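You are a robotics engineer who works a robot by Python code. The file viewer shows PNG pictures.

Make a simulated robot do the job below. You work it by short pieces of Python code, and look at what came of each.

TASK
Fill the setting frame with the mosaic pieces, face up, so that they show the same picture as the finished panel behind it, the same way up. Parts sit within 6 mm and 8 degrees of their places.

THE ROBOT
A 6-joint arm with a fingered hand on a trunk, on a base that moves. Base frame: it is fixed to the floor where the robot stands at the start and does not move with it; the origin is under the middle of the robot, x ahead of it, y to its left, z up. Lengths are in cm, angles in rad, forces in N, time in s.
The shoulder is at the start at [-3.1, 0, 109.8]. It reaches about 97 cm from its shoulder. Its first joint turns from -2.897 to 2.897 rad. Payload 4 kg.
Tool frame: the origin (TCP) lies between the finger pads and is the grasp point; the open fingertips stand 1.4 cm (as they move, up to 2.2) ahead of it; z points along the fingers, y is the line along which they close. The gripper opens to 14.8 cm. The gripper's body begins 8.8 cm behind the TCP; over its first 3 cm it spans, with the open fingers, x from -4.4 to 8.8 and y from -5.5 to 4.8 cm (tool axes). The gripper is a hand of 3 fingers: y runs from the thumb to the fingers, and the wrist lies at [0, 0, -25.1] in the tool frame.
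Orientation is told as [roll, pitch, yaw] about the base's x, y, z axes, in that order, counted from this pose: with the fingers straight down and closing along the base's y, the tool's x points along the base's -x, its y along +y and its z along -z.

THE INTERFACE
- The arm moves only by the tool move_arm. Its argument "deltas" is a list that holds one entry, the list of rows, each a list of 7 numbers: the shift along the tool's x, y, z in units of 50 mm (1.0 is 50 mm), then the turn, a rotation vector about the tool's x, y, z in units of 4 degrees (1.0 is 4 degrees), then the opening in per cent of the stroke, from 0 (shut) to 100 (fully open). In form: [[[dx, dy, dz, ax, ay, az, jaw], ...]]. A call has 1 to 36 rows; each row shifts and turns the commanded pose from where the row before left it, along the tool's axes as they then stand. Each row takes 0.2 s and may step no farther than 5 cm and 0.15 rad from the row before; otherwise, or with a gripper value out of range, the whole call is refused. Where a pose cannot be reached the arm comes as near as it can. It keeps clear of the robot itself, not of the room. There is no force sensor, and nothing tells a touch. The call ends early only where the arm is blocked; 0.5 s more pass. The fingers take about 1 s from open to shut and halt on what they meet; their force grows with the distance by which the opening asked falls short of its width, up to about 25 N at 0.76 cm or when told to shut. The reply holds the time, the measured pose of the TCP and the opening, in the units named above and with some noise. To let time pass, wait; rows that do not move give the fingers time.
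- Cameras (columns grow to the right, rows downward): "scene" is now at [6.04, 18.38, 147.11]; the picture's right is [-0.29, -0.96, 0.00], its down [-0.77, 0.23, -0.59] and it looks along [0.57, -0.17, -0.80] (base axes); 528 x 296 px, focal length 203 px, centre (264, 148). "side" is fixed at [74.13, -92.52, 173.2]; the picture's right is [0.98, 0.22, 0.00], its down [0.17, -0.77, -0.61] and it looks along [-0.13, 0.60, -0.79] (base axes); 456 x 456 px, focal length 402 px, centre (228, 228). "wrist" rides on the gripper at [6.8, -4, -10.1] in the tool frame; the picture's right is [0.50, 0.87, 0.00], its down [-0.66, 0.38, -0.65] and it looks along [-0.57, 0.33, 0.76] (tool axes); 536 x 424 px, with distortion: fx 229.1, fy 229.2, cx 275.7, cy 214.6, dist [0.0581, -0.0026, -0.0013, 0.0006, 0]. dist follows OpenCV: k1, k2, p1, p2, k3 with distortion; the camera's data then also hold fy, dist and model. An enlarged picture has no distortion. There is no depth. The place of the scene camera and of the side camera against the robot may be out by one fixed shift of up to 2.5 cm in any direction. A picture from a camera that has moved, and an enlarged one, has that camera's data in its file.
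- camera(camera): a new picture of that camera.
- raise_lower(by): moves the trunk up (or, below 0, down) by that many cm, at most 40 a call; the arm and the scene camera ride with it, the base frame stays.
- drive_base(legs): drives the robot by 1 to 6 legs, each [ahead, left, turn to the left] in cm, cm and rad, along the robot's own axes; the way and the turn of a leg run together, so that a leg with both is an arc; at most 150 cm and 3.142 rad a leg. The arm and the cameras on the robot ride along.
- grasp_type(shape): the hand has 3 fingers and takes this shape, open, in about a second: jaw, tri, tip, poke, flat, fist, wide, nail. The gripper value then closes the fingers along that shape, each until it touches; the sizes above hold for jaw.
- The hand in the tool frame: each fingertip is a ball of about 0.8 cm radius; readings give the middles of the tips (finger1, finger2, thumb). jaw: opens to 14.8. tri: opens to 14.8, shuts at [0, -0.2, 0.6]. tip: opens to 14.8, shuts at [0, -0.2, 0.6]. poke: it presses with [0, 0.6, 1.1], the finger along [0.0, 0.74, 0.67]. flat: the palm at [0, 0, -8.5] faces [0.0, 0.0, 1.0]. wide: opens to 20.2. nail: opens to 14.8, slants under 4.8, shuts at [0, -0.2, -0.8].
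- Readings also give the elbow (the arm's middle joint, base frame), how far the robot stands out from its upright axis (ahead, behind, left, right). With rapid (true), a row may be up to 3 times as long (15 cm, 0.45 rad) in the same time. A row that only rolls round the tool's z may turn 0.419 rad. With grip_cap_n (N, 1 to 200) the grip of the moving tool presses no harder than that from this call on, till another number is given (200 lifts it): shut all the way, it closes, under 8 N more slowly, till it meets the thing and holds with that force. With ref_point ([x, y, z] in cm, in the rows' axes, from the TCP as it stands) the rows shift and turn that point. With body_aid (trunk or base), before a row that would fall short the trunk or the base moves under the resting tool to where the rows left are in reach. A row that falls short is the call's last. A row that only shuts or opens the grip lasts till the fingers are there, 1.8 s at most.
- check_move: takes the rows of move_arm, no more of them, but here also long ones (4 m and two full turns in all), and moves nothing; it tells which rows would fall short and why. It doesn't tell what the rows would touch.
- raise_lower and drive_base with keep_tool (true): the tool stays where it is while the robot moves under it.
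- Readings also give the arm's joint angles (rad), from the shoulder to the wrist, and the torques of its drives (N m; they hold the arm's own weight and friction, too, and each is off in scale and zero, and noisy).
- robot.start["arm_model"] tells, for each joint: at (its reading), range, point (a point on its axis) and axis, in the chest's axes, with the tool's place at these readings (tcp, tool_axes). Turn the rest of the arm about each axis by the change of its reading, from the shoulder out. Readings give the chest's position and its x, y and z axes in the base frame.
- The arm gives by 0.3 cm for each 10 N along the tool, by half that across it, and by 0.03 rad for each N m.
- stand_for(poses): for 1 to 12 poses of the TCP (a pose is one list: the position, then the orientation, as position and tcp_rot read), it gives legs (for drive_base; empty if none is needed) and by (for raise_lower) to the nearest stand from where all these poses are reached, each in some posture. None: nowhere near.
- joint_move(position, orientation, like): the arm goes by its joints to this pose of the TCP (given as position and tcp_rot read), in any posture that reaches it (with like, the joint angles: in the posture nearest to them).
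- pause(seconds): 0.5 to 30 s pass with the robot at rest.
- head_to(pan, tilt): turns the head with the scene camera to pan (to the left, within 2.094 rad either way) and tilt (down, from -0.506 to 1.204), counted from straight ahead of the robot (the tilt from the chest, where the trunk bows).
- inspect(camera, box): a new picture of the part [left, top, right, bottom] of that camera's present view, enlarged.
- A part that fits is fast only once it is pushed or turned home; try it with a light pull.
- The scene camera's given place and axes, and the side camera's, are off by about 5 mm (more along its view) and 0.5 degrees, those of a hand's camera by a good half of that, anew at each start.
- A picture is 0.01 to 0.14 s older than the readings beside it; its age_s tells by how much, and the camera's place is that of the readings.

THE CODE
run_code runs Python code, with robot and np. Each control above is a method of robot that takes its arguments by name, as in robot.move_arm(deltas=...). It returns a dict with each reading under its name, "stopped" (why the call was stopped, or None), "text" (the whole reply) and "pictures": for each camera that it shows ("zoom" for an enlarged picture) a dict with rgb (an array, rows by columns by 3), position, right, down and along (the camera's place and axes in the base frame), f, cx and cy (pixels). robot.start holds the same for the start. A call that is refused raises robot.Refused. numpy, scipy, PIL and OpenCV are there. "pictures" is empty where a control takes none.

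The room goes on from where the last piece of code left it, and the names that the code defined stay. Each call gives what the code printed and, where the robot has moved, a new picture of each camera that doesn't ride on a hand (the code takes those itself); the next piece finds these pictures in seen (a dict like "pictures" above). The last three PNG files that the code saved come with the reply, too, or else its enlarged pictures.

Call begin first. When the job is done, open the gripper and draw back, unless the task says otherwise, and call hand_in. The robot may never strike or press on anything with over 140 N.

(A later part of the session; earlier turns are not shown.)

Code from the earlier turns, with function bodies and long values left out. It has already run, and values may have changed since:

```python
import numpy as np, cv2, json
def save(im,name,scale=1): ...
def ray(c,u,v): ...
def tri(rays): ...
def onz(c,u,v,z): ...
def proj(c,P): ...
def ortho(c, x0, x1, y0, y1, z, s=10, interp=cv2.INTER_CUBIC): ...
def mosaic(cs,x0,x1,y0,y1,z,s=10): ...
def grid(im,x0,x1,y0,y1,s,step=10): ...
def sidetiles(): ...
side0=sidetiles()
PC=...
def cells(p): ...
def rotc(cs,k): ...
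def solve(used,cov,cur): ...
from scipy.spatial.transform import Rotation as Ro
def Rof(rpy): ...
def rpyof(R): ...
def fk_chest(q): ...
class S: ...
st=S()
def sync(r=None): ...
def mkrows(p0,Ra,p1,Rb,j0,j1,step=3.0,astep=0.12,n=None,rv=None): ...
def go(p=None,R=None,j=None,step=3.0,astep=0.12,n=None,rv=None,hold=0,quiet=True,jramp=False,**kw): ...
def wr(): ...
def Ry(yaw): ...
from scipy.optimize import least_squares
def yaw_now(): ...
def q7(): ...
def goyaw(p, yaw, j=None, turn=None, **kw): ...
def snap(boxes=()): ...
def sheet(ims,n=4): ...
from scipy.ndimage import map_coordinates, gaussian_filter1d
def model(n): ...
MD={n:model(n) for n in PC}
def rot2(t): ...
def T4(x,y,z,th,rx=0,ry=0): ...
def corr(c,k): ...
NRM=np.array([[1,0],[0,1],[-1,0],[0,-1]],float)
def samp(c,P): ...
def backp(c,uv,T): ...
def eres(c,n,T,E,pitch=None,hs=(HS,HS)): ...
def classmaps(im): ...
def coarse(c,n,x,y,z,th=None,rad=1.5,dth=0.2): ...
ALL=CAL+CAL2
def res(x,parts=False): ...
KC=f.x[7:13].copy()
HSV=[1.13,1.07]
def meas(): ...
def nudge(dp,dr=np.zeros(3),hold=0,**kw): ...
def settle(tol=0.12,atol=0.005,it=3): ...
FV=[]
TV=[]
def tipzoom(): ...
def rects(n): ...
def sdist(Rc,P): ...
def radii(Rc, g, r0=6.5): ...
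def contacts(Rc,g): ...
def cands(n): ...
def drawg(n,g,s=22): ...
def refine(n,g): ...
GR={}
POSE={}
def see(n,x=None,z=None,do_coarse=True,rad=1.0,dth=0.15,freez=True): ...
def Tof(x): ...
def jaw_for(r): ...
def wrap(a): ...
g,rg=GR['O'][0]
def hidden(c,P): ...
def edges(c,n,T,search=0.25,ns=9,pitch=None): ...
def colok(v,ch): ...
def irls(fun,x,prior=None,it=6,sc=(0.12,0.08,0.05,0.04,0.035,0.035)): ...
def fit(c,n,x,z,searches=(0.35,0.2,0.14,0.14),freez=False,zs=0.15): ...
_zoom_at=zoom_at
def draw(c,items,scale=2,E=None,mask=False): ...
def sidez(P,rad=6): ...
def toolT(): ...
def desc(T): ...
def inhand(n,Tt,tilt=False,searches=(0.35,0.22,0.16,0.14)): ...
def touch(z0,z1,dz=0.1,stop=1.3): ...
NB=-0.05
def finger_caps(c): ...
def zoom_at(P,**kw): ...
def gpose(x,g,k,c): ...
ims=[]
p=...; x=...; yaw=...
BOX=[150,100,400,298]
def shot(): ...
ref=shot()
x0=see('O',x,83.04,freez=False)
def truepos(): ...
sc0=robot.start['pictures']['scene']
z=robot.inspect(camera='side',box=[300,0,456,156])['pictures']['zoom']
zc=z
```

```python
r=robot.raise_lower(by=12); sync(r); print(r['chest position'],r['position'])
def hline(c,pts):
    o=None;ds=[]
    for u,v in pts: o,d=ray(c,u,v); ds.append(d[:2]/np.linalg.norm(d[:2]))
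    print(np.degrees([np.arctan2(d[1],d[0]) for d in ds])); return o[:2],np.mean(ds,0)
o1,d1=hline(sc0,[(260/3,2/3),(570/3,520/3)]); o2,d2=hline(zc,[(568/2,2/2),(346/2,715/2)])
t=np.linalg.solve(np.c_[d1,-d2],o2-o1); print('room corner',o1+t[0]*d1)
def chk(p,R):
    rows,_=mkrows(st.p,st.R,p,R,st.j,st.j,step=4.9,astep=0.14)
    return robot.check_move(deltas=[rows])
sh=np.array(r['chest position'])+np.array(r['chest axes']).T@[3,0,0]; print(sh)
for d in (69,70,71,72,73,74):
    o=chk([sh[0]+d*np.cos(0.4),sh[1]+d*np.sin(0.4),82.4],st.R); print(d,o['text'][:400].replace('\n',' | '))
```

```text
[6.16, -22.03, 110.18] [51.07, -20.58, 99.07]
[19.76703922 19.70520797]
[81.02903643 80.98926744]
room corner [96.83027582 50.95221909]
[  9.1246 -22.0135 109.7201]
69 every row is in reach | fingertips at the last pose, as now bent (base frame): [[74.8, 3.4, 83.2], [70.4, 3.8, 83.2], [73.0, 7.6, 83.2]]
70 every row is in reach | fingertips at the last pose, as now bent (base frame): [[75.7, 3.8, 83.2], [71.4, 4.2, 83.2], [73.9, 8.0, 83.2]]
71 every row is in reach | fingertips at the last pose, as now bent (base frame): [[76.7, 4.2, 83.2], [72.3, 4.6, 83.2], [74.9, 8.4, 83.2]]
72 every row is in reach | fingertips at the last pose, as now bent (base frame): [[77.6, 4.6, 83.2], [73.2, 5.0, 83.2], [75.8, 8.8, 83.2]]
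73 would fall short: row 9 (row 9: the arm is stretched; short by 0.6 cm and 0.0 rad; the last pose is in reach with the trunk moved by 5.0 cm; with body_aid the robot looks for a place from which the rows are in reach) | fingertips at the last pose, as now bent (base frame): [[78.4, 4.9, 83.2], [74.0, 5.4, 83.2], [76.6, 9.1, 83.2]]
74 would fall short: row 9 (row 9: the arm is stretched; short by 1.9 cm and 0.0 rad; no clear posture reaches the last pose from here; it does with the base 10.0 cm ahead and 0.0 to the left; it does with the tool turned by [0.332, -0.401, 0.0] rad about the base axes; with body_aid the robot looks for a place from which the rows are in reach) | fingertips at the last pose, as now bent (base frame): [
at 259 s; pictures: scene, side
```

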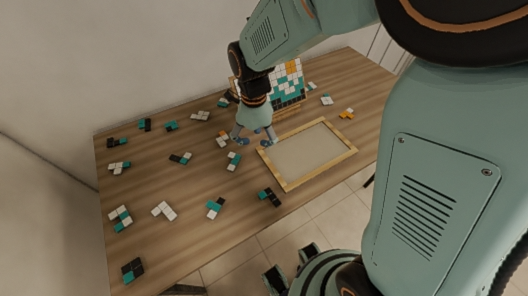

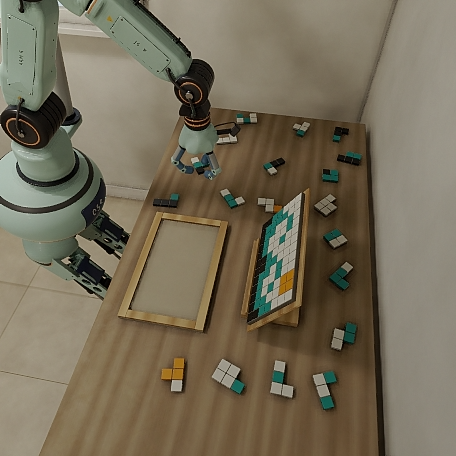

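```python
tab=[]
for w in [7.6,7.2,6.8,6.4,6.0,5.6,5.2,4.8,4.4,4.0,3.5,3.0,2.6,4.4,5.0,5.4,5.8,6.2,6.6,7.0]:
    r=go(j=w/14.8*100,hold=1); ft=np.array(r['fingertips']); tab.append((w,r['width'],np.linalg.norm(ft[:,:2],axis=1).mean(),ft[:,2].mean()))
print(np.array(tab).round(2))
offs=np.array([c['tR'].T@(c['position']-c['tp']) for c in ALL+FV+TV]); print(offs.mean(0),offs.std(0))
axs=np.array([c['tR'].T@np.array([c['right'],c['down'],c['along']]).T for c in ALL+FV+TV]); print(axs.mean(0),axs.std(0).max())
print('leg foot',onz(sc0,722/3,750/3,1.1),'leg top',onz(sc0,680/3,650/3,70))
```

```text
[[ 7.6   7.57  4.62  0.6 ]
 [ 7.2   7.18  4.4   0.61]
 [ 6.8   7.05  3.53  0.49]
 [ 6.4   6.43  3.71  0.22]
 [ 6.    6.17  3.28 -0.04]
 [ 5.6   5.47  3.52 -0.35]
 [ 5.2   5.15  3.03 -0.6 ]
 [ 4.8   3.99  2.91 -0.74]
 [ 4.4   4.19  2.94 -0.85]
 [ 4.    3.96  2.78 -0.84]
 [ 3.5   3.37  2.3  -0.86]
 [ 3.    3.03  2.28 -0.82]
 [ 2.6   2.63  2.06 -0.91]
 [ 4.4   4.63  2.98 -0.82]
 [ 5.    4.96  3.23 -0.7 ]
 [ 5.4   5.34  3.45 -0.47]
 [ 5.8   5.7   3.68 -0.18]
 [ 6.2   6.19  3.96  0.04]
 [ 6.6   6.43  4.13  0.18]
 [ 7.    6.94  4.31  0.49]]
[  6.83794208  -3.94675342 -10.12363324] [0.08365342 0.09447955 0.07601757]
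[[ 0.50002861 -0.65533476 -0.56615551]
 [ 0.86600911  0.37862995  0.32659563]
 [ 0.00034817 -0.65359314  0.75684864]] 0.001165836201793178
leg foot [34.3282034  25.74736803  1.1       ] leg top [33.6683265  24.77923787 70.        ]
at 278 s; pictures: scene, side
```

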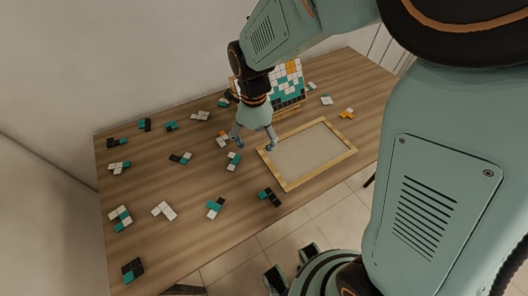

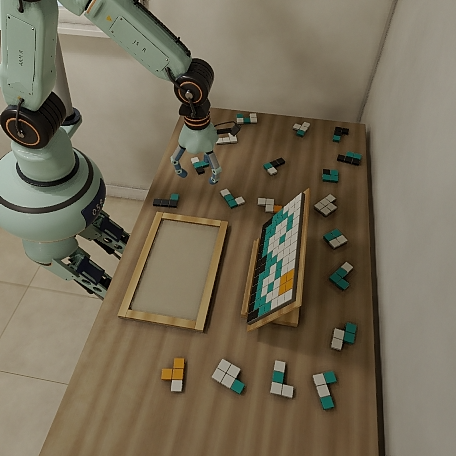

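```python
CAMP=np.array([6.82,-3.95,-10.11]); CAMR=np.array([[0.5,-0.6553,-0.5662],[0.866,0.3784,0.3269],[0,-0.6538,0.7567]]); U,_,Vt=np.linalg.svd(CAMR); CAMR=U@Vt
guess={'A':(87,23),'B':(91,11),'C':(85.6,2),'D':(85,-11),'E':(88.5,-22),'F':(90.5,-33.5),'G':(92,-50),'H':(88.5,-62.5),'I':(79.5,-63),'J':(68,-65),'K':(56.5,-67),'L':(74,23),'M':(67.5,2.5),'N':(69,-14),'O':(56.8,-15.6),'P':(54.5,24),'Q':(50.5,12),'R':(44.5,-2),'S':(39.5,-19),'T':(38.5,23)}
ims=[]; SP={}
for n,(x,y) in guess.items():
    c=min(side0[:-1],key=lambda c:np.abs(proj(c,[x,y,84.2])-228).max())
    X,Y=np.meshgrid([0],[0]); 
    fake=dict(position=np.array([x,y,184.2]),right=np.array([0,-1.,0]),down=np.array([-1.,0,0]),along=np.array([0,0,-1.]),f=2000.,cx=199.5,cy=199.5,rgb=mosaic(side0[:-1],x-10,x+10,y-10,y+10,84.2,20))
    sc,p=coarse(fake,n,x,y,84.2,rad=1.2); SP[n]=p; print(n,round(sc,2),p.round(2))
    ims.append(draw(fake,[(n,T4(p[0],p[1],84.2,p[2]))],1)[80:320,80:320])
save(sheet(ims,7),'a.png')
```

```text
A 0.72 [87.3  23.9  -1.64]
B 0.78 [91.5  12.    1.42]
C 0.95 [85.6   2.5   0.07]
D 0.91 [ 85.2 -10.3   2.5]
E 0.88 [ 88.6  -21.9    0.76]
F 0.89 [ 90.9  -33.6    0.97]
G 0.99 [ 92.2 -50.   -1.7]
H 0.94 [ 88.7  -62.8    0.43]
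I 1.0 [ 79.2  -63.4   -1.58]
J 0.96 [ 68.   -64.9    1.27]
K 0.97 [ 56.5  -67.1    0.19]
L 0.96 [74.3 23.6  1.3]
M 0.84 [67.5   3.   -2.42]
N 0.97 [ 69.   -13.9    1.69]
O 0.91 [ 56.9  -15.3   -2.42]
P 0.96 [54.5  24.8  -1.31]
Q 0.93 [50.4  12.5  -1.19]
R 0.91 [44.3 -1.8  2.2]
S 0.98 [ 39.2  -19.     1.69]
T 0.53 [38.3  23.5  -3.02]
at 278 s; pictures: a.png
```

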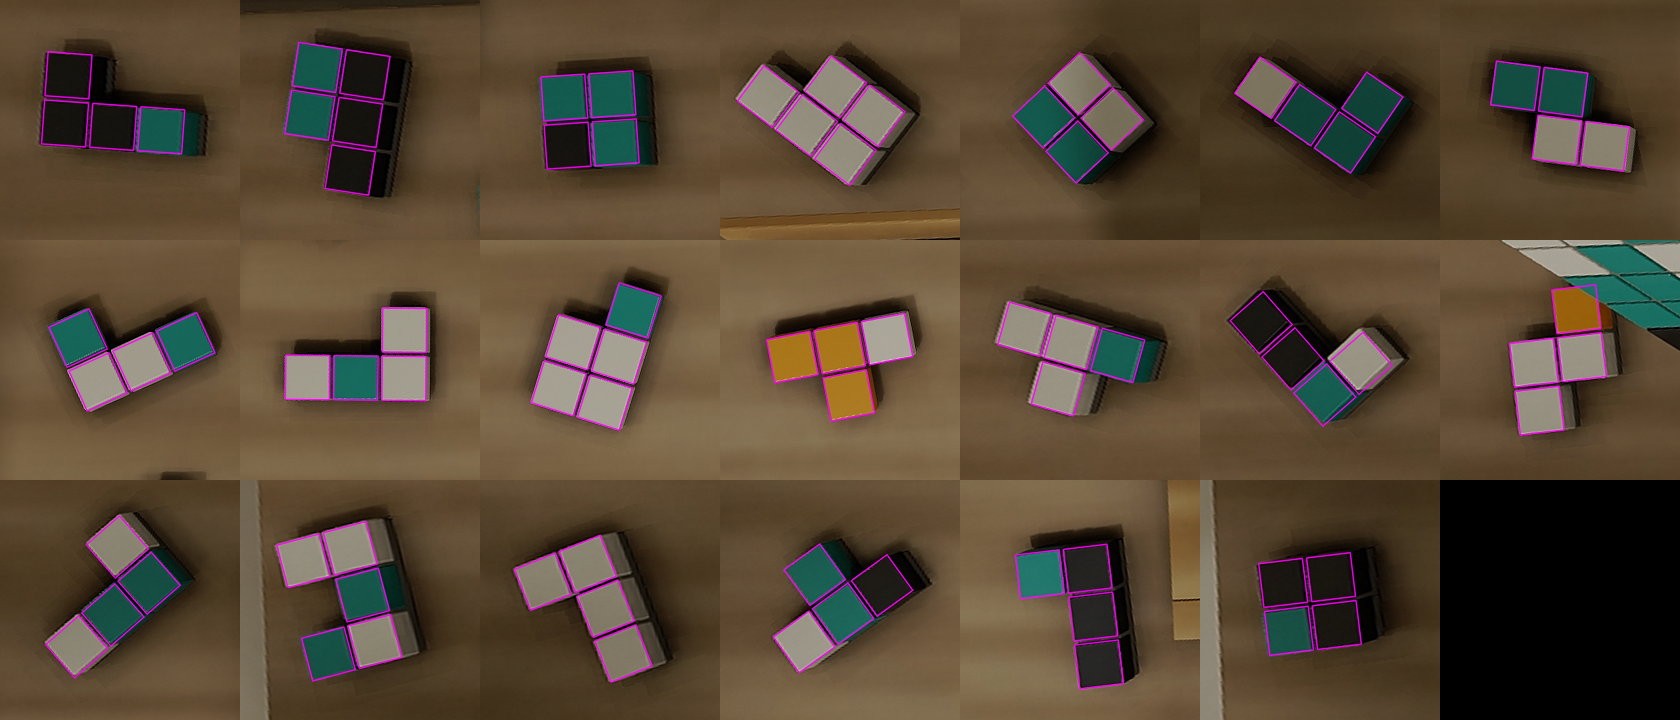

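```python
for n in PC:
    if n!='O': POSE[n]=np.r_[SP[n][0]+0.45,SP[n][1]-0.4,SP[n][2],83.05]
POSE['O']=np.array([57.96,-14.25,-2.453,83.05])
def look(P,rad=5.0,wait=0.6,raw=False):
    if wait: st.r=robot.pause(seconds=wait)
    nom=dict(position=st.p+st.R@CAMP,right=(st.R@CAMR)[:,0],down=(st.R@CAMR)[:,1],along=(st.R@CAMR)[:,2],f=229.1,fy=229.2,cx=275.7,cy=214.6,dist=[0.0581,-0.0026,-0.0013,0.0006,0],rgb=np.zeros((424,536,3)))
    c=zoom_at(P,rad=rad,c=nom)
    A=np.array([c['right'],c['down'],c['along']]).T; U,_,Vt=np.linalg.svd(A); Rt=U@Vt@CAMR.T
    c['tR']=Rt; c['rawp']=c['position']-Rt@CAMP
    c['tp']=c['rawp'] if raw else st.p.copy(); c['position']=c['tp']+Rt@CAMP
    c=corr(c,KC); c['Tw']=np.eye(4); c['Tw'][:3,:3]=Rt; c['Tw'][:3,3]=c['tp']; st.c=c
    return c
FR=np.array([49.15,-40.45,0.042,83.7]); FA=np.array([8.45,14.45]); FW=2.0
def fedges(c,T,search=0.35,step=0.5,excl=None):
    out=[]; ds=np.arange(-search-0.1,search+0.1001,0.01); cl=(np.linalg.inv(T)@np.r_[c['position'],1])[:3]
    for e,nr in enumerate(NRM):
        tg=np.array([-nr[1],nr[0]]); a=FA[e%2]; b=FA[1-e%2]
        for k,(off,sg,ext) in enumerate(((a,-1,b-0.4),(a+FW,1,b+FW-0.4))):
            ts=np.arange(-ext,ext,step); ts=ts[np.abs(np.abs(ts)-b)>0.25]
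            L=ts[:,None,None,None]*tg+np.array([-.1,-.05,0,.05,.1])[None,:,None,None]*tg+(off+sg*ds)[None,None,:,None]*nr
            P=L@T[:3,:2].T+T[:3,3]
            front=((P[:,2,0]-c['position'])@c['along'])>1
            col,ok,uv=samp(c,P); col=col.mean(1); ok=ok.all((1,2))&front; uv=uv[:,2]
            ok&=~hidden(c,P[:,2,[3,len(ds)//2,-3]]).any(1)
            if excl is not None: ok&=~excl(P[:,2,[3,len(ds)//2,-3]]).any(1)
            g=gaussian_filter1d(col,2.0,axis=1,order=1,mode='nearest')
            face=sg*(cl[:2]@nr-off)/cl[2]
            for i in np.where(ok)[0]:
                r_,g_,b_=(col[i,:6].mean(0)/16)**2-4
                if not(r_>60 and 0.5*r_<g_<0.9*r_ and b_<0.68*r_): continue
                gm=np.linalg.norm(g[i],axis=1); gm[:8]=0; gm[-6:]=0
                thr=max(0.7,(0.45 if face<0.05 else 0.25)*gm.max())
                pk=[j for j in range(9,len(ds)-7) if gm[j]>=gm[j-1] and gm[j]>gm[j+1] and gm[j]>thr]
                if not pk: continue
                j=pk[0]; den=gm[j-1]-2*gm[j]+gm[j+1]; fr=0.5*(gm[j-1]-gm[j+1])/den if den else 0
                p=uv[i,j]+fr*(uv[i,j+1]-uv[i,j]); out.append((p[0],p[1],k,e,face,gm[j]))
    return np.array(out).reshape(-1,6)
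FB=[0.0,0.05]
def fres(c,T,E,fa=None,fw=None,fb=None):
    fa=FA if fa is None else fa; fw=FW if fw is None else fw; fb=FB if fb is None else fb
    L=backp(c,E[:,:2],T); e=E[:,3].astype(int); k=E[:,2]; sg=2*k-1; w=np.clip((E[:,4]+0.05)/0.25,0,1)
    return sg*((L*NRM[e]).sum(1)-fa[e%2]-k*fw)+fb[0]*(1-w)+fb[1]*w
def drawf(im,c,T,scale):
    for a in (FA,FA+FW):
        cs=a*np.array([[1,1],[-1,1],[-1,-1],[1,-1],[1,1]])
        for A,B in zip(cs[:-1],cs[1:]):
            L=A+np.linspace(0,1,30)[:,None]*(B-A); P=L@T[:3,:2].T+T[:3,3]; P=P[(P-c['position'])@c['along']>2]
            uv=(proj(c,P)+.5)*scale-.5; uv=uv[np.abs(uv).max(1)<5000]
            if len(uv)>1: cv2.polylines(im,[np.round(uv*16).astype(np.int32)],False,(0,255,255),1,cv2.LINE_AA,4)
    return im
FV2=[]
for p,yaw in [((47,-40,100),-0.52),((47,-40,100),-3.66),((49,-40,100),-2.09),((49,-32,104),-2.09),((49,-46,104),1.05),((49,-30,93),-3.66),((49,-50,93),-3.66),((47,-50,93),-0.52),((47,-30,93),-0.52),((49,-30,93),1.05),((49,-50,93),-2.09)]:
    goyaw(p,yaw,100); settle(); c=look([p[0],p[1],83.7],rad=14,raw=True); x=FR.copy()
    for s in (0.5,0.3,0.2):
        E=fedges(c,Tof(x),s); x,e,f=irls(lambda y:fres(c,Tof(y),E),x,lambda y:(y-FR)/[0.5,0.5,0.05,0.2])
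    c['E']=E[np.abs(e)<0.1]; FV2.append(c); c['x']=x; print(p,x.round(3),len(E),np.median(np.abs(e)).round(3))
save(sheet([drawf(draw(c,[],1,c['E']),c,Tof(c['x']),1) for c in FV2],4),'a.png',0.9)
```

```text
(47, -40, 100) [ 49.261 -40.443   0.041  83.564] 294 0.025
(47, -40, 100) [ 49.085 -40.379   0.045  83.601] 203 0.021
(49, -40, 100) [ 49.116 -40.547   0.038  83.587] 259 0.021
(49, -32, 104) [ 49.093 -40.478   0.038  83.55 ] 338 0.023
(49, -46, 104) [ 49.198 -40.193   0.039  83.618] 302 0.021
(49, -30, 93) [ 49.325 -40.517   0.041  83.85 ] 152 0.019
(49, -50, 93) [ 49.206 -40.214   0.042  83.742] 161 0.019
(47, -50, 93) [ 49.096 -40.29    0.039  83.66 ] 201 0.022
(47, -30, 93) [ 49.096 -40.449   0.04   83.652] 201 0.015
(49, -30, 93) [ 49.086 -40.251   0.04   83.563] 169 0.019
(49, -50, 93) [ 49.014 -40.422   0.04   83.534] 175 0.017
at 343 s; pictures: scene, side, a.png
```

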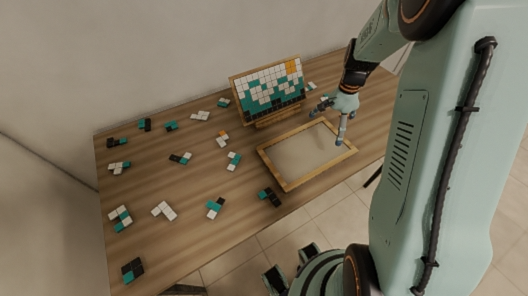

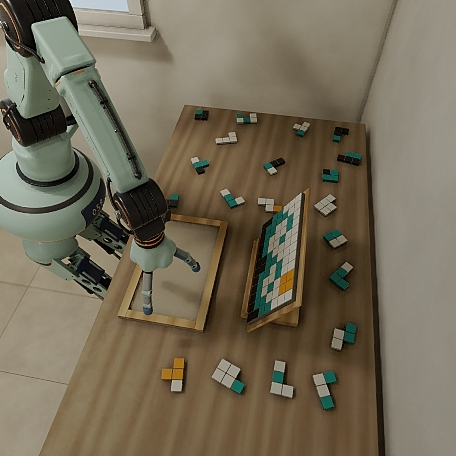

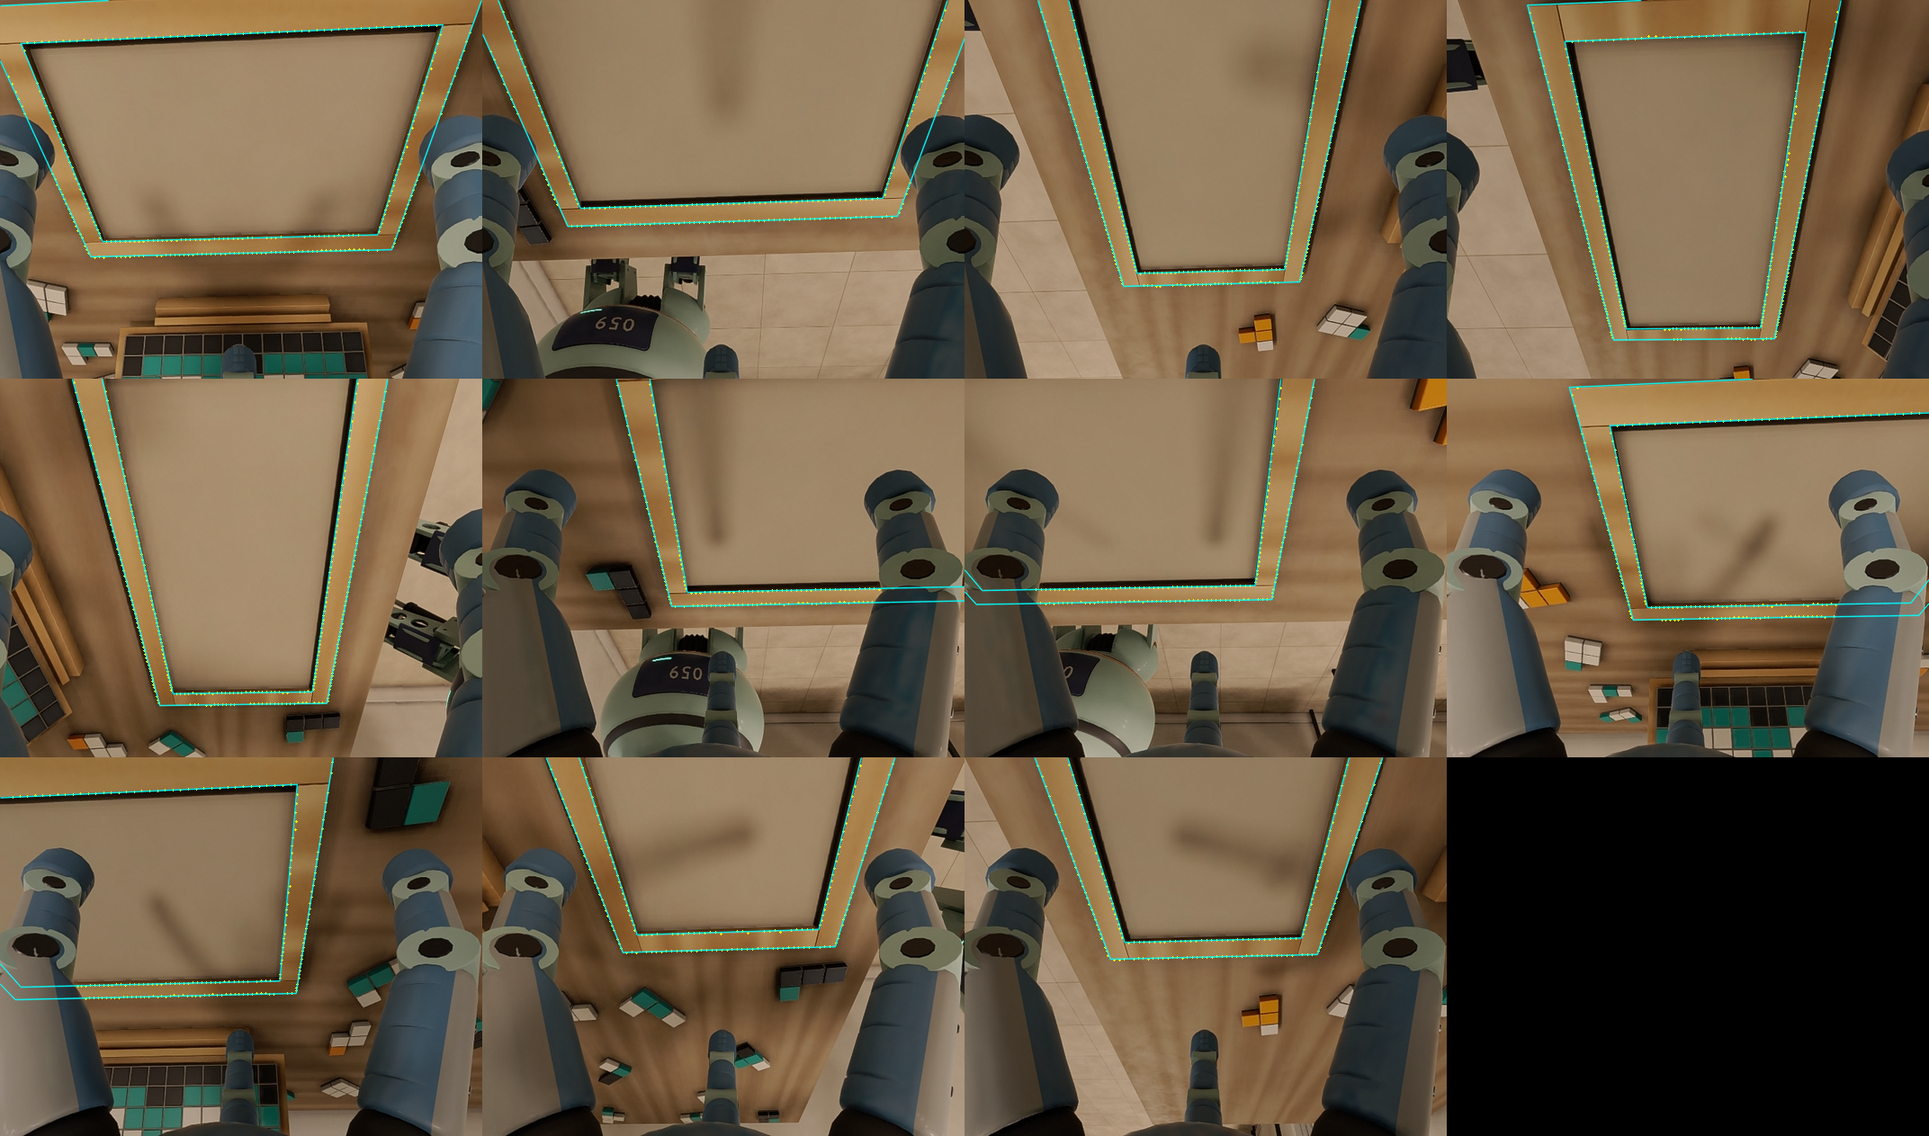

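```python
def uncorr(c):
    d=dict(c); A=c['tR']@CAMR; d['position']=c['tp']+c['tR']@CAMP; d['right'],d['down'],d['along']=A.T; return d
FVu=[uncorr(c) for c in FV2]
for c in ALL:
    cc=corr(c,KC); sc,x=coarse(cc,'O',57.35,-15.7,83.05,-2.42,rad=0.5); x,E,e=fit(cc,'O',x,83.05,freez=True,zs=1); ee=eres(cc,'O',Tof(x),E,hs=HSV); c['E']=E[np.abs(ee)<0.07]
def sh(c,o): d=dict(c); d['cx']=c['cx']+o; d['cy']=c['cy']+o; return d
def res(x):
    T=T4(x[0],x[1],x[3],x[2]); TF=Tof(x[13:17]); nu=x[23:].reshape(-1,6); k=x[7:13]
    o=[eres(sh(corr(c,k+nu[i]),x[22]),'O',T,c['E'],pitch=x[4],hs=x[5:7])/0.07 for i,c in enumerate(ALL)]
    o+=[fres(sh(corr(c,k+nu[i+len(ALL)]),x[22]),TF,c['E'],x[17:19],x[19],x[20:22])/0.09 for i,c in enumerate(FVu)]
    return np.concatenate(o+[k[:3]/0.3,k[3:]/0.006,(nu[:,:3]/0.065).ravel(),(nu[:,3:]/0.0009).ravel(),[(x[19]-2)/0.01,x[22]/0.5]])
f=least_squares(res,np.r_[57.3,-15.7,-2.43,83,2.41,1.12,1.07,KC,FR,FA,2,0,0.05,0,np.zeros(6*(len(ALL)+len(FVu)))],x_scale='jac')
print(f.x[:23].round(4)); print(np.sqrt(np.diag(np.linalg.inv(f.jac.T@f.jac)))[:23].round(4)); BA=f.x[:23].copy()
c=FV2[1]; im=c['rgb'].astype(float)
for u in (60,200,300,450):
    v=270+np.argmax(np.diff(im[270:310,u].sum(1))); print(onz(c,u,v+0.5,82.05))
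```

```text
[ 57.3245 -15.6829  -2.4285  83.0432   2.3983   1.1246   1.0552   0.2106   0.0806   0.0624  -0.0052  -0.0029  -0.0012  49.114  -40.3712   0.0386  83.6382
   8.4     14.3693   2.       0.0032   0.034   -0.1634]
[0.0187 0.021  0.0024 0.3029 0.0065 0.0054 0.0056 0.0275 0.1969 0.2272 0.001  0.0016 0.0018 0.0225 0.0219 0.0023 0.3053 0.0219 0.0334 0.01   0.0111 0.0113
 0.3017]
[ 32.10586881 -18.13519575  82.05      ]
[ 32.80611426 -33.14064155  82.05      ]
[ 33.31166396 -43.57344068  82.05      ]
[ 33.98544928 -58.80670575  82.05      ]
at 343 s; pictures: none, as the robot has not moved
```

```python
PITCH=2.4; KC=BA[7:13].copy(); HSV=[1.125,1.056]; FA=np.array([8.41,14.40]); FB=[0.003,0.034]; FR=BA[13:17].copy(); HT=1.14
def hidden(c,P,skip=None):
    out=np.zeros(P.shape[:-1],bool); d=P-c['position']; L=np.linalg.norm(d,axis=-1,keepdims=True); d=d/L
    if 'fr' in c:
        if 'caps' not in c:
            k=finger_caps(c); c['caps']=np.c_[k[:,:3]@c['tR'].T+c['tp'],k[:,3]]
        v=c['caps'][:,:3]-c['position']; t=d@v.T
        out|=(((v*v).sum(1)-t*t<c['caps'][:,3]**2)&(t<L+0.3)).any(-1)
    for n,T in c.get('occ',[]):
        if n==skip or n==c.get('skip'): continue
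        if np.linalg.norm(P.reshape(-1,3)[:,:2]-T[:2,3],axis=1).min()>9: continue
        Rc=rects(n); Ti=np.linalg.inv(T)
        for dz in (0,-0.33,-0.66,-1.0):
            z=T[2,3]+dz; up=z>P[...,2]+0.12
            if not up.any(): continue
            Q=P+d*((z-P[...,2])/d[...,2])[...,None]; Q=Q@Ti[:3,:3].T+Ti[:3,3]
            out|=up&(sdist(Rc,Q[...,:2]).min(-1)<(0.12 if T[2,3]-P[...,2].mean()>0.3 else -0.02))
    return out
def eres(c,n,T,E,pitch=None,hs=None):
    L=backp(c,E[:,:2],T)-MD[n]['xy'][E[:,2].astype(int)]*PITCH
    w=np.clip((E[:,4]+0.05)/0.25,0,1)
    e=(L*NRM[E[:,3].astype(int)]).sum(1)-(HSV[0]*(1-w)+HSV[1]*w)
    return e*(1-0.45*w)
def tipz(w): return float(np.clip(-0.82+0.6*(w-4.8),-0.82,0.6))
def under(w): z=tipz(w); return z+0.77+0.08*(z+0.82)/1.42     # TCP z minus the fingers' underside
def J(w): return float(w/14.8*100)
def wgrip(rg): return 2*rg-1.6-0.2
def gpose(x,g,k,c,rg):
    return np.r_[x[:2]+rot2(x[2])@g[:2],x[3]-1.0+c+under(wgrip(rg))], wrap(x[2]+g[2]+np.pi/2+k*2*np.pi/3)
def shoulder(): return np.array(st.r['chest position'])+np.array(st.r['chest axes']).T@[3,0,0]
def q7for(p,yaw):
    s=shoulder(); return wrap(-yaw+1.0*np.arctan2(p[1]-s[1],p[0]-s[0])-1.57)
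def obst(P):
    wall=(96.9+0.043*(51-P[:,1])-0.3)-P[:,0]
    xr=P[:,0]+0.043*(P[:,1]+39)
    front=((67.3+0.615*(P[:,2]-85.5))-xr)*0.85
    d=np.stack([np.maximum(front,66.3-xr),xr-82,P[:,1]-(-23.0),-55.8-P[:,1],P[:,2]-102.2],-1)
    pan=np.linalg.norm(np.maximum(d,0),axis=-1)+np.minimum(d.max(-1),0)
    return np.minimum(wall,pan)
def clear(p,R,w):
    k=finger_caps(dict(fr=(w+1.6)/2,fz=tipz(w)))
    k=np.vstack([k,[[7.5,-4.35,-11.3,2.4],[5,-2.9,-12,1.5],[0,0,-11,5.2],[0,0,-15,4.5],[0,0,-20,4.2],[0,0,-25.1,5.8]]])
    P=k[:,:3]@R.T+p; rad=k[:,3]
    s=shoulder(); wz=p+R@[0,0,-25.1]; d=wz-s; L=np.linalg.norm(d)
    if L>72.2: return -9
    a=(37.6**2-34.8**2+L*L)/(2*L); up=np.array([0,0,1.])-d*d[2]/L**2; el=s+d/L*a+up/np.linalg.norm(up)*np.sqrt(max(0,37.6**2-a*a))
    P=np.vstack([P,wz+np.linspace(0,1,15)[:,None]*(el-wz)]); rad=np.r_[rad,np.full(15,5.0)]
    return float((obst(P)-rad).min())
def pathclear(p0,y0,p1,y1,w):
    return min(clear(np.array(p0)+(np.array(p1)-np.array(p0))*t,Ry(y0+(y1-y0)*t),w) for t in np.linspace(0,1,25))
def turnfor(p,yaw):
    d=-wrap(yaw-yaw_now()); tq=q7for(p,yaw)
    return min((d+k*2*np.pi for k in(-1,0,1)),key=lambda x:abs(q7()+x-tq))
def safe(p,yaw,j=None,minc=1.0,**kw):
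    d=turnfor(p,yaw); w=max(st.j if j is None else j,st.j)*0.148; w=max(w,3)
    cl=pathclear(st.p,yaw_now(),p,yaw_now()-d,w)
    if cl<minc: raise RuntimeError('path too tight %.1f'%cl)
    return goyaw(p,yaw,j,turn=d,**kw)
def setw(w):
    if w<st.r['width']+0.35: go(j=J(max(w-0.7,0.5)),hold=3)
    go(j=J(w),hold=2)
def align(n,x,g,k,c,rg,dz=0.0,freez=False,zs=0.08):
    p,yaw=gpose(x,g,k,c,rg); goyaw(p+[0,0,dz],yaw,step=1.5)
    cc=look([x[0],x[1],x[3]]); y,E,e=fit(cc,n,x,x[3],freez=freez,zs=zs); cc['E']=E
    if len(E)<35 or e>0.06: raise RuntimeError('poor fit %d %.3f'%(len(E),e))
    return y if freez else np.r_[y,x[3]]
def held(n,Tt,c=None,searches=(0.35,0.22,0.16,0.14),tilt=False):
    if c is None: c=look((np.r_[np.c_[st.R,st.p],[[0,0,0,1]]]@Tt)[:3,3])
    T0=c['Tw']@Tt; y=np.zeros(6); c['skip']=n
    def Tf(y):
        T=T0.copy(); T[:3,:3]=Ro.from_rotvec(y[3:]).as_matrix()@T0[:3,:3]; T[:3,3]+=y[:3]; return T
    for k,s in enumerate(searches):
        E=edges(c,n,Tf(y),s); sg=np.array([1,1,0.15,0.04,0.04,0.3]) if (k and tilt) else np.array([1,1,0.002,0.0005,0.0005,0.3])
        y,e,f=irls(lambda y:eres(c,n,Tf(y),E),y,lambda y:y/sg)
    c['skip']=None; c['E']=E; st.info=(len(E),round(float(np.median(np.abs(e))),3) if len(e) else 9)
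    return np.linalg.inv(c['Tw'])@Tf(y),Tf(y)
def pick(n,gi,k,c,hover=4.5,cap=5,wv=9.0):
    g,rg=GR[n][gi]; x=POSE[n].copy(); x[3]=83.05; ims=[]
    p,yaw=gpose(x,g,k,c,rg); safe(p+[0,0,hover],yaw,J(wv)); settle(0.15,0.004)
    cc=look([x[0],x[1],x[3]],rad=5.5); sc,y=coarse(cc,n,x[0],x[1],x[3],x[2],rad=1.2)
    x,E,e=fit(cc,n,y,x[3],freez=True,zs=0.12); print(n,'hover',x.round(2),round(sc,2),len(E),round(e,3)); ims.append(draw(cc,[(n,Tof(x))],1,E))
    st.ims=ims
    if len(E)<50 or e>0.06: raise RuntimeError('poor fit')
    wo=wgrip(rg)+(1.2 if rg<3 else 0.9); setw(wo)
    lift=max(0,under(wo)-under(wgrip(rg))+0.08-c)
    x=align(n,x,g,k,c,rg,dz=1.3+lift)
    x=align(n,x,g,k,c,rg,dz=lift,freez=True)
    x=align(n,x,g,k,c,rg,dz=lift)
    p,yaw=gpose(x,g,k,c,rg)
    if np.abs(p[:2]-st.p[:2]).max()>0.07: x=align(n,x,g,k,c,rg,dz=lift)
    if lift>0.03:
        go(j=J(wgrip(rg)+0.3),hold=3); go(st.p-[0,0,lift]); cc=look([x[0],x[1],x[3]]); x=np.r_[fit(cc,n,x,x[3])[0],x[3]]
    Tt0=np.linalg.inv(st.c['Tw'])@Tof(x)
    r=go(j=0,hold=1,grip_cap_n=cap); Tt1,Tw=held(n,Tt0); w1=st.r['width']; ims.append(draw(st.c,[(n,Tw)],1,st.c['E']))
    go(st.p+[0,0,1.6],step=0.5); Tt,Tw=held(n,Tt1); ims.append(draw(st.c,[(n,Tw)],1,st.c['E']))
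    print('  z',round(x[3],2),'open',Tt0[:3,3].round(2),'shut',Tt1[:2,3].round(2),w1,'lifted',Tt[:2,3].round(2),st.r['width'],st.info)
    st.Tt=Tt; st.n=n; st.rg=rg; st.cl=c; POSE[n]=x
    if st.info[0]<35 or np.linalg.norm(Tt[:2,3]-Tt1[:2,3])>0.25 or abs(st.r['width']-w1)>0.3: raise RuntimeError('hold changed')
    return ims
def target(n):
    m=MD[n]['m']; return np.array([(3-m[0])*PITCH,(5.5-m[1])*PITCH])
def options(n,c=0.5,dest=None):
    out=[]
    if dest is None: dest=np.r_[FR[:2]+rot2(FR[2])@target(n),FR[2],83.85]
    for gi,(g,rg) in enumerate(GR[n]):
        for k in range(3):
            p,yaw=gpose(POSE[n],g,k,c,rg); p2,yaw2=gpose(dest,g,k,c,rg)
            print(n,gi,k,'pick q7 %.1f clr %.1f/%.1f reach %.1f cam %d | place q7 %.1f clr %.1f looks %d'%(q7for(p,yaw),clear(p,Ry(yaw),wgrip(rg)+1.2),clear(p+[0,0,4.5],Ry(yaw),9),np.linalg.norm(p+[0,0,25.1]-shoulder()),np.degrees(wrap(yaw+np.radians(210))),q7for(p2,yaw2),clear(p2,Ry(yaw2),wgrip(rg)+1),np.degrees(wrap(yaw2+np.radians(30)))))
options('T'); print(q7(),q7for(st.p,yaw_now()))
```

```text
T 0 0 pick q7 0.9 clr 45.3/44.8 reach 54.2 cam 126 | place q7 2.9 clr 16.5 looks 122
T 0 1 pick q7 -1.2 clr 45.3/44.8 reach 54.2 cam -113 | place q7 0.8 clr 16.5 looks -117
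T 0 2 pick q7 3.0 clr 45.3/44.8 reach 54.2 cam 6 | place q7 -1.3 clr 16.5 looks 2
T 1 0 pick q7 -0.7 clr 46.3/45.8 reach 54.2 cam -143 | place q7 1.3 clr 16.7 looks -147
T 1 1 pick q7 -2.8 clr 45.1/45.8 reach 54.2 cam -23 | place q7 -0.8 clr 16.9 looks -27
T 1 2 pick q7 1.4 clr 46.3/45.8 reach 54.2 cam 96 | place q7 -2.9 clr 16.9 looks 92
T 2 0 pick q7 -2.3 clr 42.8/44.1 reach 53.6 cam -53 | place q7 -0.2 clr 18.7 looks -57
T 2 1 pick q7 1.9 clr 48.0/47.9 reach 53.6 cam 66 | place q7 -2.3 clr 18.7 looks 62
T 2 2 pick q7 -0.2 clr 48.0/47.9 reach 53.6 cam -173 | place q7 1.9 clr 15.4 looks -177
T 3 0 pick q7 2.4 clr 46.4/46.0 reach 53.6 cam 36 | place q7 -1.8 clr 16.9 looks 32
T 3 1 pick q7 0.3 clr 46.4/46.0 reach 53.6 cam 156 | place q7 2.4 clr 16.7 looks 152
T 3 2 pick q7 -1.8 clr 42.8/44.2 reach 53.6 cam -83 | place q7 0.3 clr 16.9 looks -87
-0.206 -0.09430191422920586
at 343 s; pictures: none, as the robot has not moved
```

```python
go(j=J(6)); safe([45,0,92],-1.0)
try: ims=pick('T',3,1,0.45)
finally: save(sheet(st.ims,3),'a.png',1.15)
```

```text
T hover [38.86 23.05 -3.02 82.96] 0.28 69 0.013
  z 82.93 open [ 0.32  0.2  -0.25] shut [0.29 0.26] 5.85 lifted [0.29 0.21] 5.86 (101, 0.011)
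at 366 s; pictures: scene, side, a.png
```

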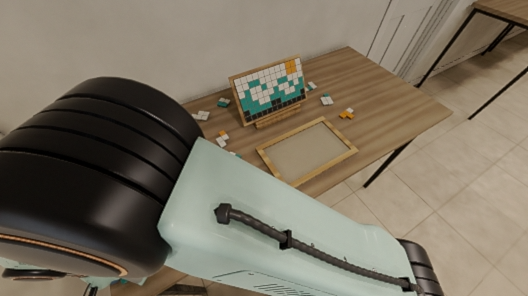

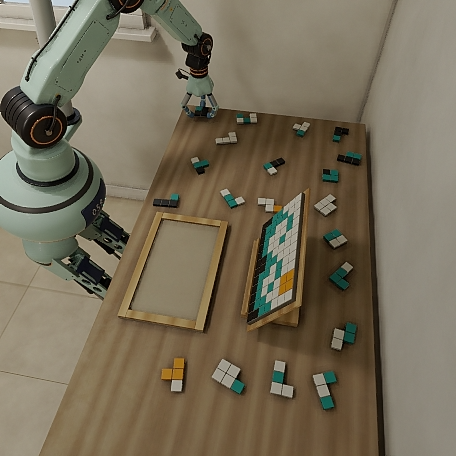

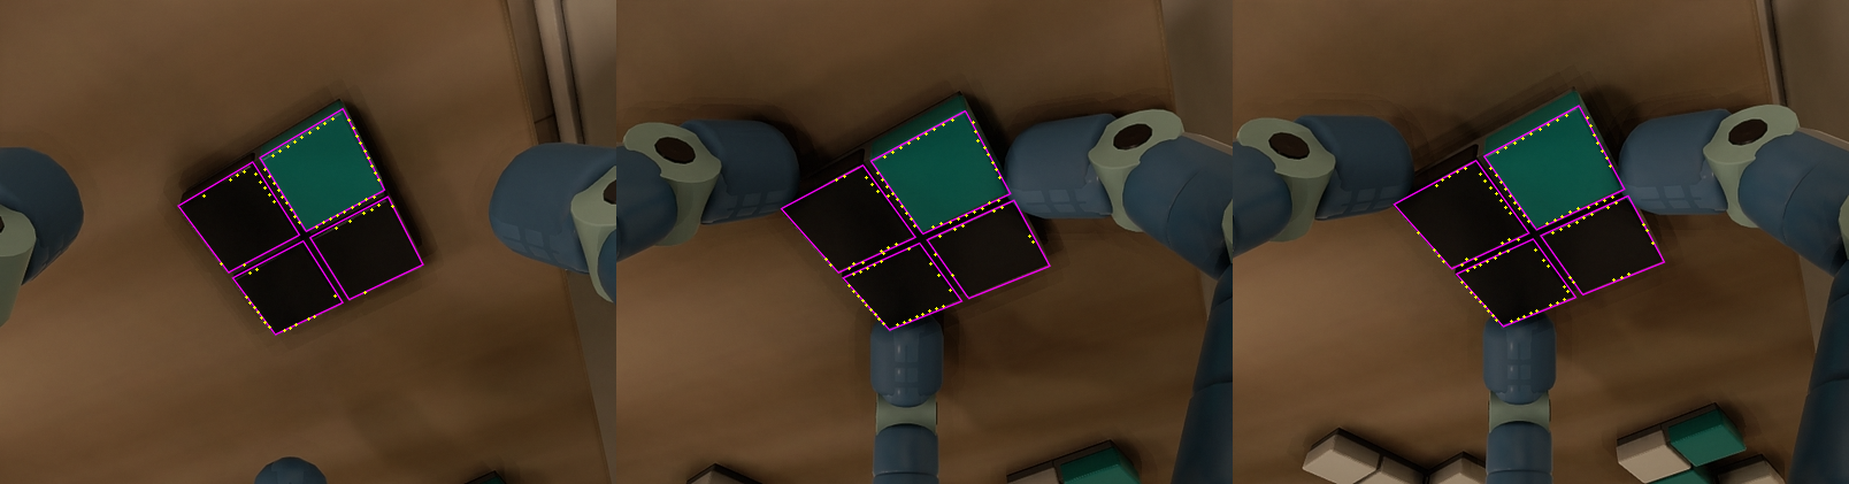

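```python
def colok(v,ch):
    r,g,b=(v/16)**2-4; mx=max(r,g,b,1)
    if ch=='W': return mx>55 and b>0.58*r and g<1.02*r and b<1.02*r
    if ch=='T': return g>1.15*r+3 and g>0.98*b and g>22
    if ch=='O': return r>70 and b<0.5*r and g<0.82*r
    if ch=='K': return mx<135 and (b>0.55*r or mx<38) and g<1.15*r+2 and b<1.2*r+3
def classmaps(im):
    im=im.astype(np.float32); r,g,b=im[...,0],im[...,1],im[...,2]; mx=im.max(-1)
    return {'W':(mx>75)&(b>0.66*r)&(g<1.02*r)&(b<1.02*r),'T':(g>1.2*r+3)&(g>0.98*b)&(g>28),'O':(r>90)&(b<0.3*r)&(g<0.8*r),
            'K':(mx<105)&(mx>3)&((b>0.66*r)|(mx<32))&(g<1.15*r+2)&(b<1.2*r+3)}
def wgrip(rg): return 2*rg-1.6-0.2 if rg<3 else 5.75
def cheld(): return st.Tt[2,3]+1.0-under(st.r['width'])
def release(extra=0.7):
    w=st.r['width']; wo=w+extra; dz=under(wo)-under(w)
    go(st.p+[0,0,dz],j=J(wo),hold=2)
def setdown(drop=0.05):
    n=st.n; z=83.0+drop+st.Tt[2,3]; go([st.p[0],st.p[1],z+0.8]); go([st.p[0],st.p[1],z],step=0.3,hold=2)
    T=np.r_[np.c_[st.R,st.p],[[0,0,0,1]]]@st.Tt; POSE[n]=np.r_[T[:2,3],np.arctan2(T[1,0],T[0,0]),83.05]
    release(); go(st.p+[0,0,3],step=1.0); st.n=None
print(cheld()); setdown()
try: ims=pick('T',3,1,0.45)
finally: save(sheet(st.ims,3),'a.png',1.15)
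print(cheld(),st.r['fingertips'])
```

```text
0.12776738550013633
T hover [38.94 22.92 -3.01 82.98] 0.98 143 0.011
  z 82.87 open [0.29 0.3  0.  ] shut [0.09 0.04] 4.83 lifted [ 0.06 -0.01] 4.81 (124, 0.018)
1.0457700498624833 [[2.56, 1.41, -0.82], [-2.86, 1.64, -0.7], [0.01, -3.53, -0.5]]
at 386 s; pictures: scene, side, a.png
```

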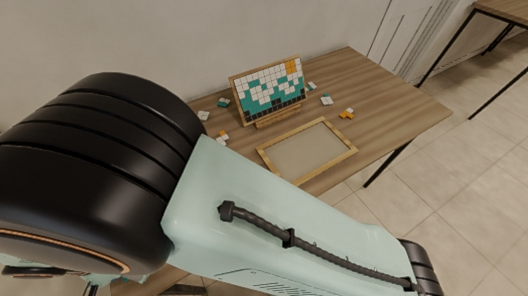

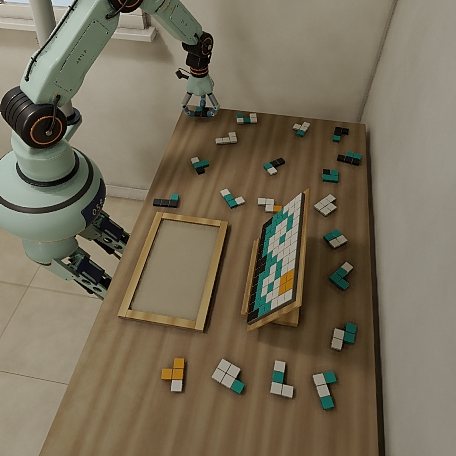

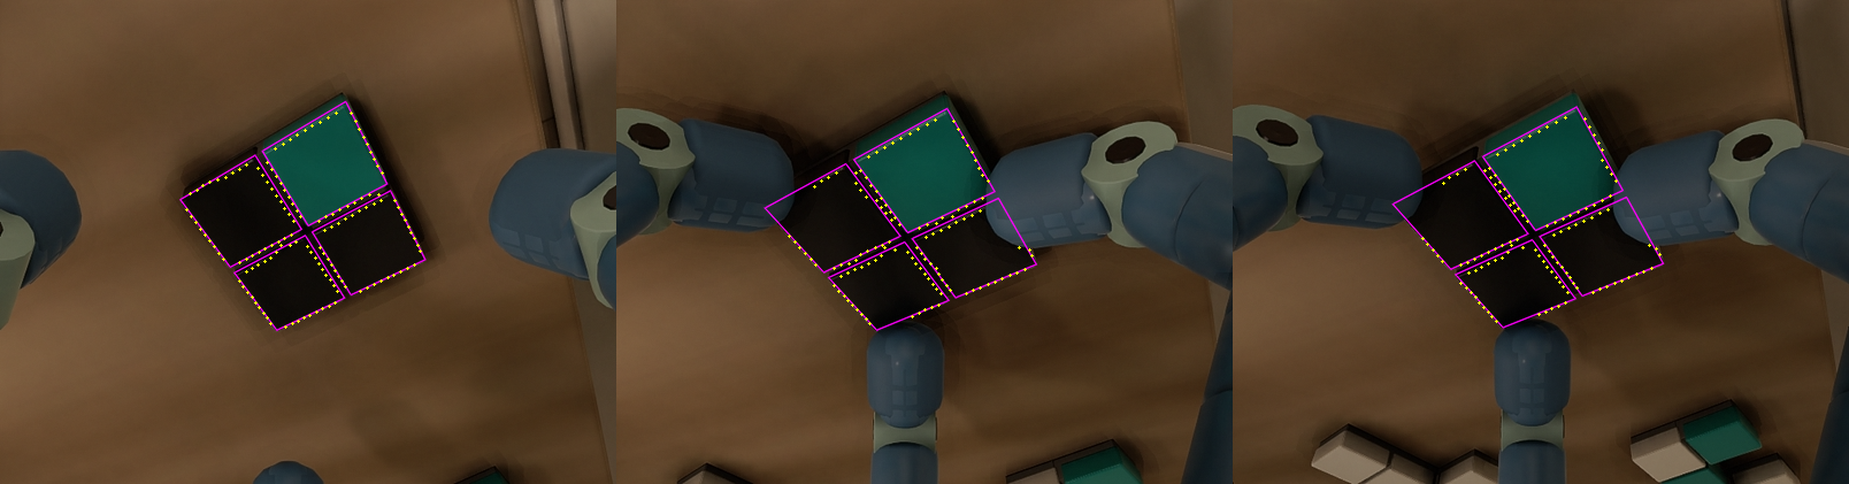

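```python
Tt,Tw=held('T',st.Tt,tilt=True); print(Tt[:3,3].round(2),desc(Tw),st.info,st.p)
save(draw(st.c,[('T',Tw)],2,st.c['E']),'a.png')
save(sidez(st.p)['rgb'],'b.png',2)
```

```text
[0.04 0.01 0.03] [38.98  22.44  84.446 -3.012  0.007  0.006] (124, 0.017) [38.99401446 22.40122687 84.47156267]
at 386 s; pictures: scene, side, a.png, b.png
```

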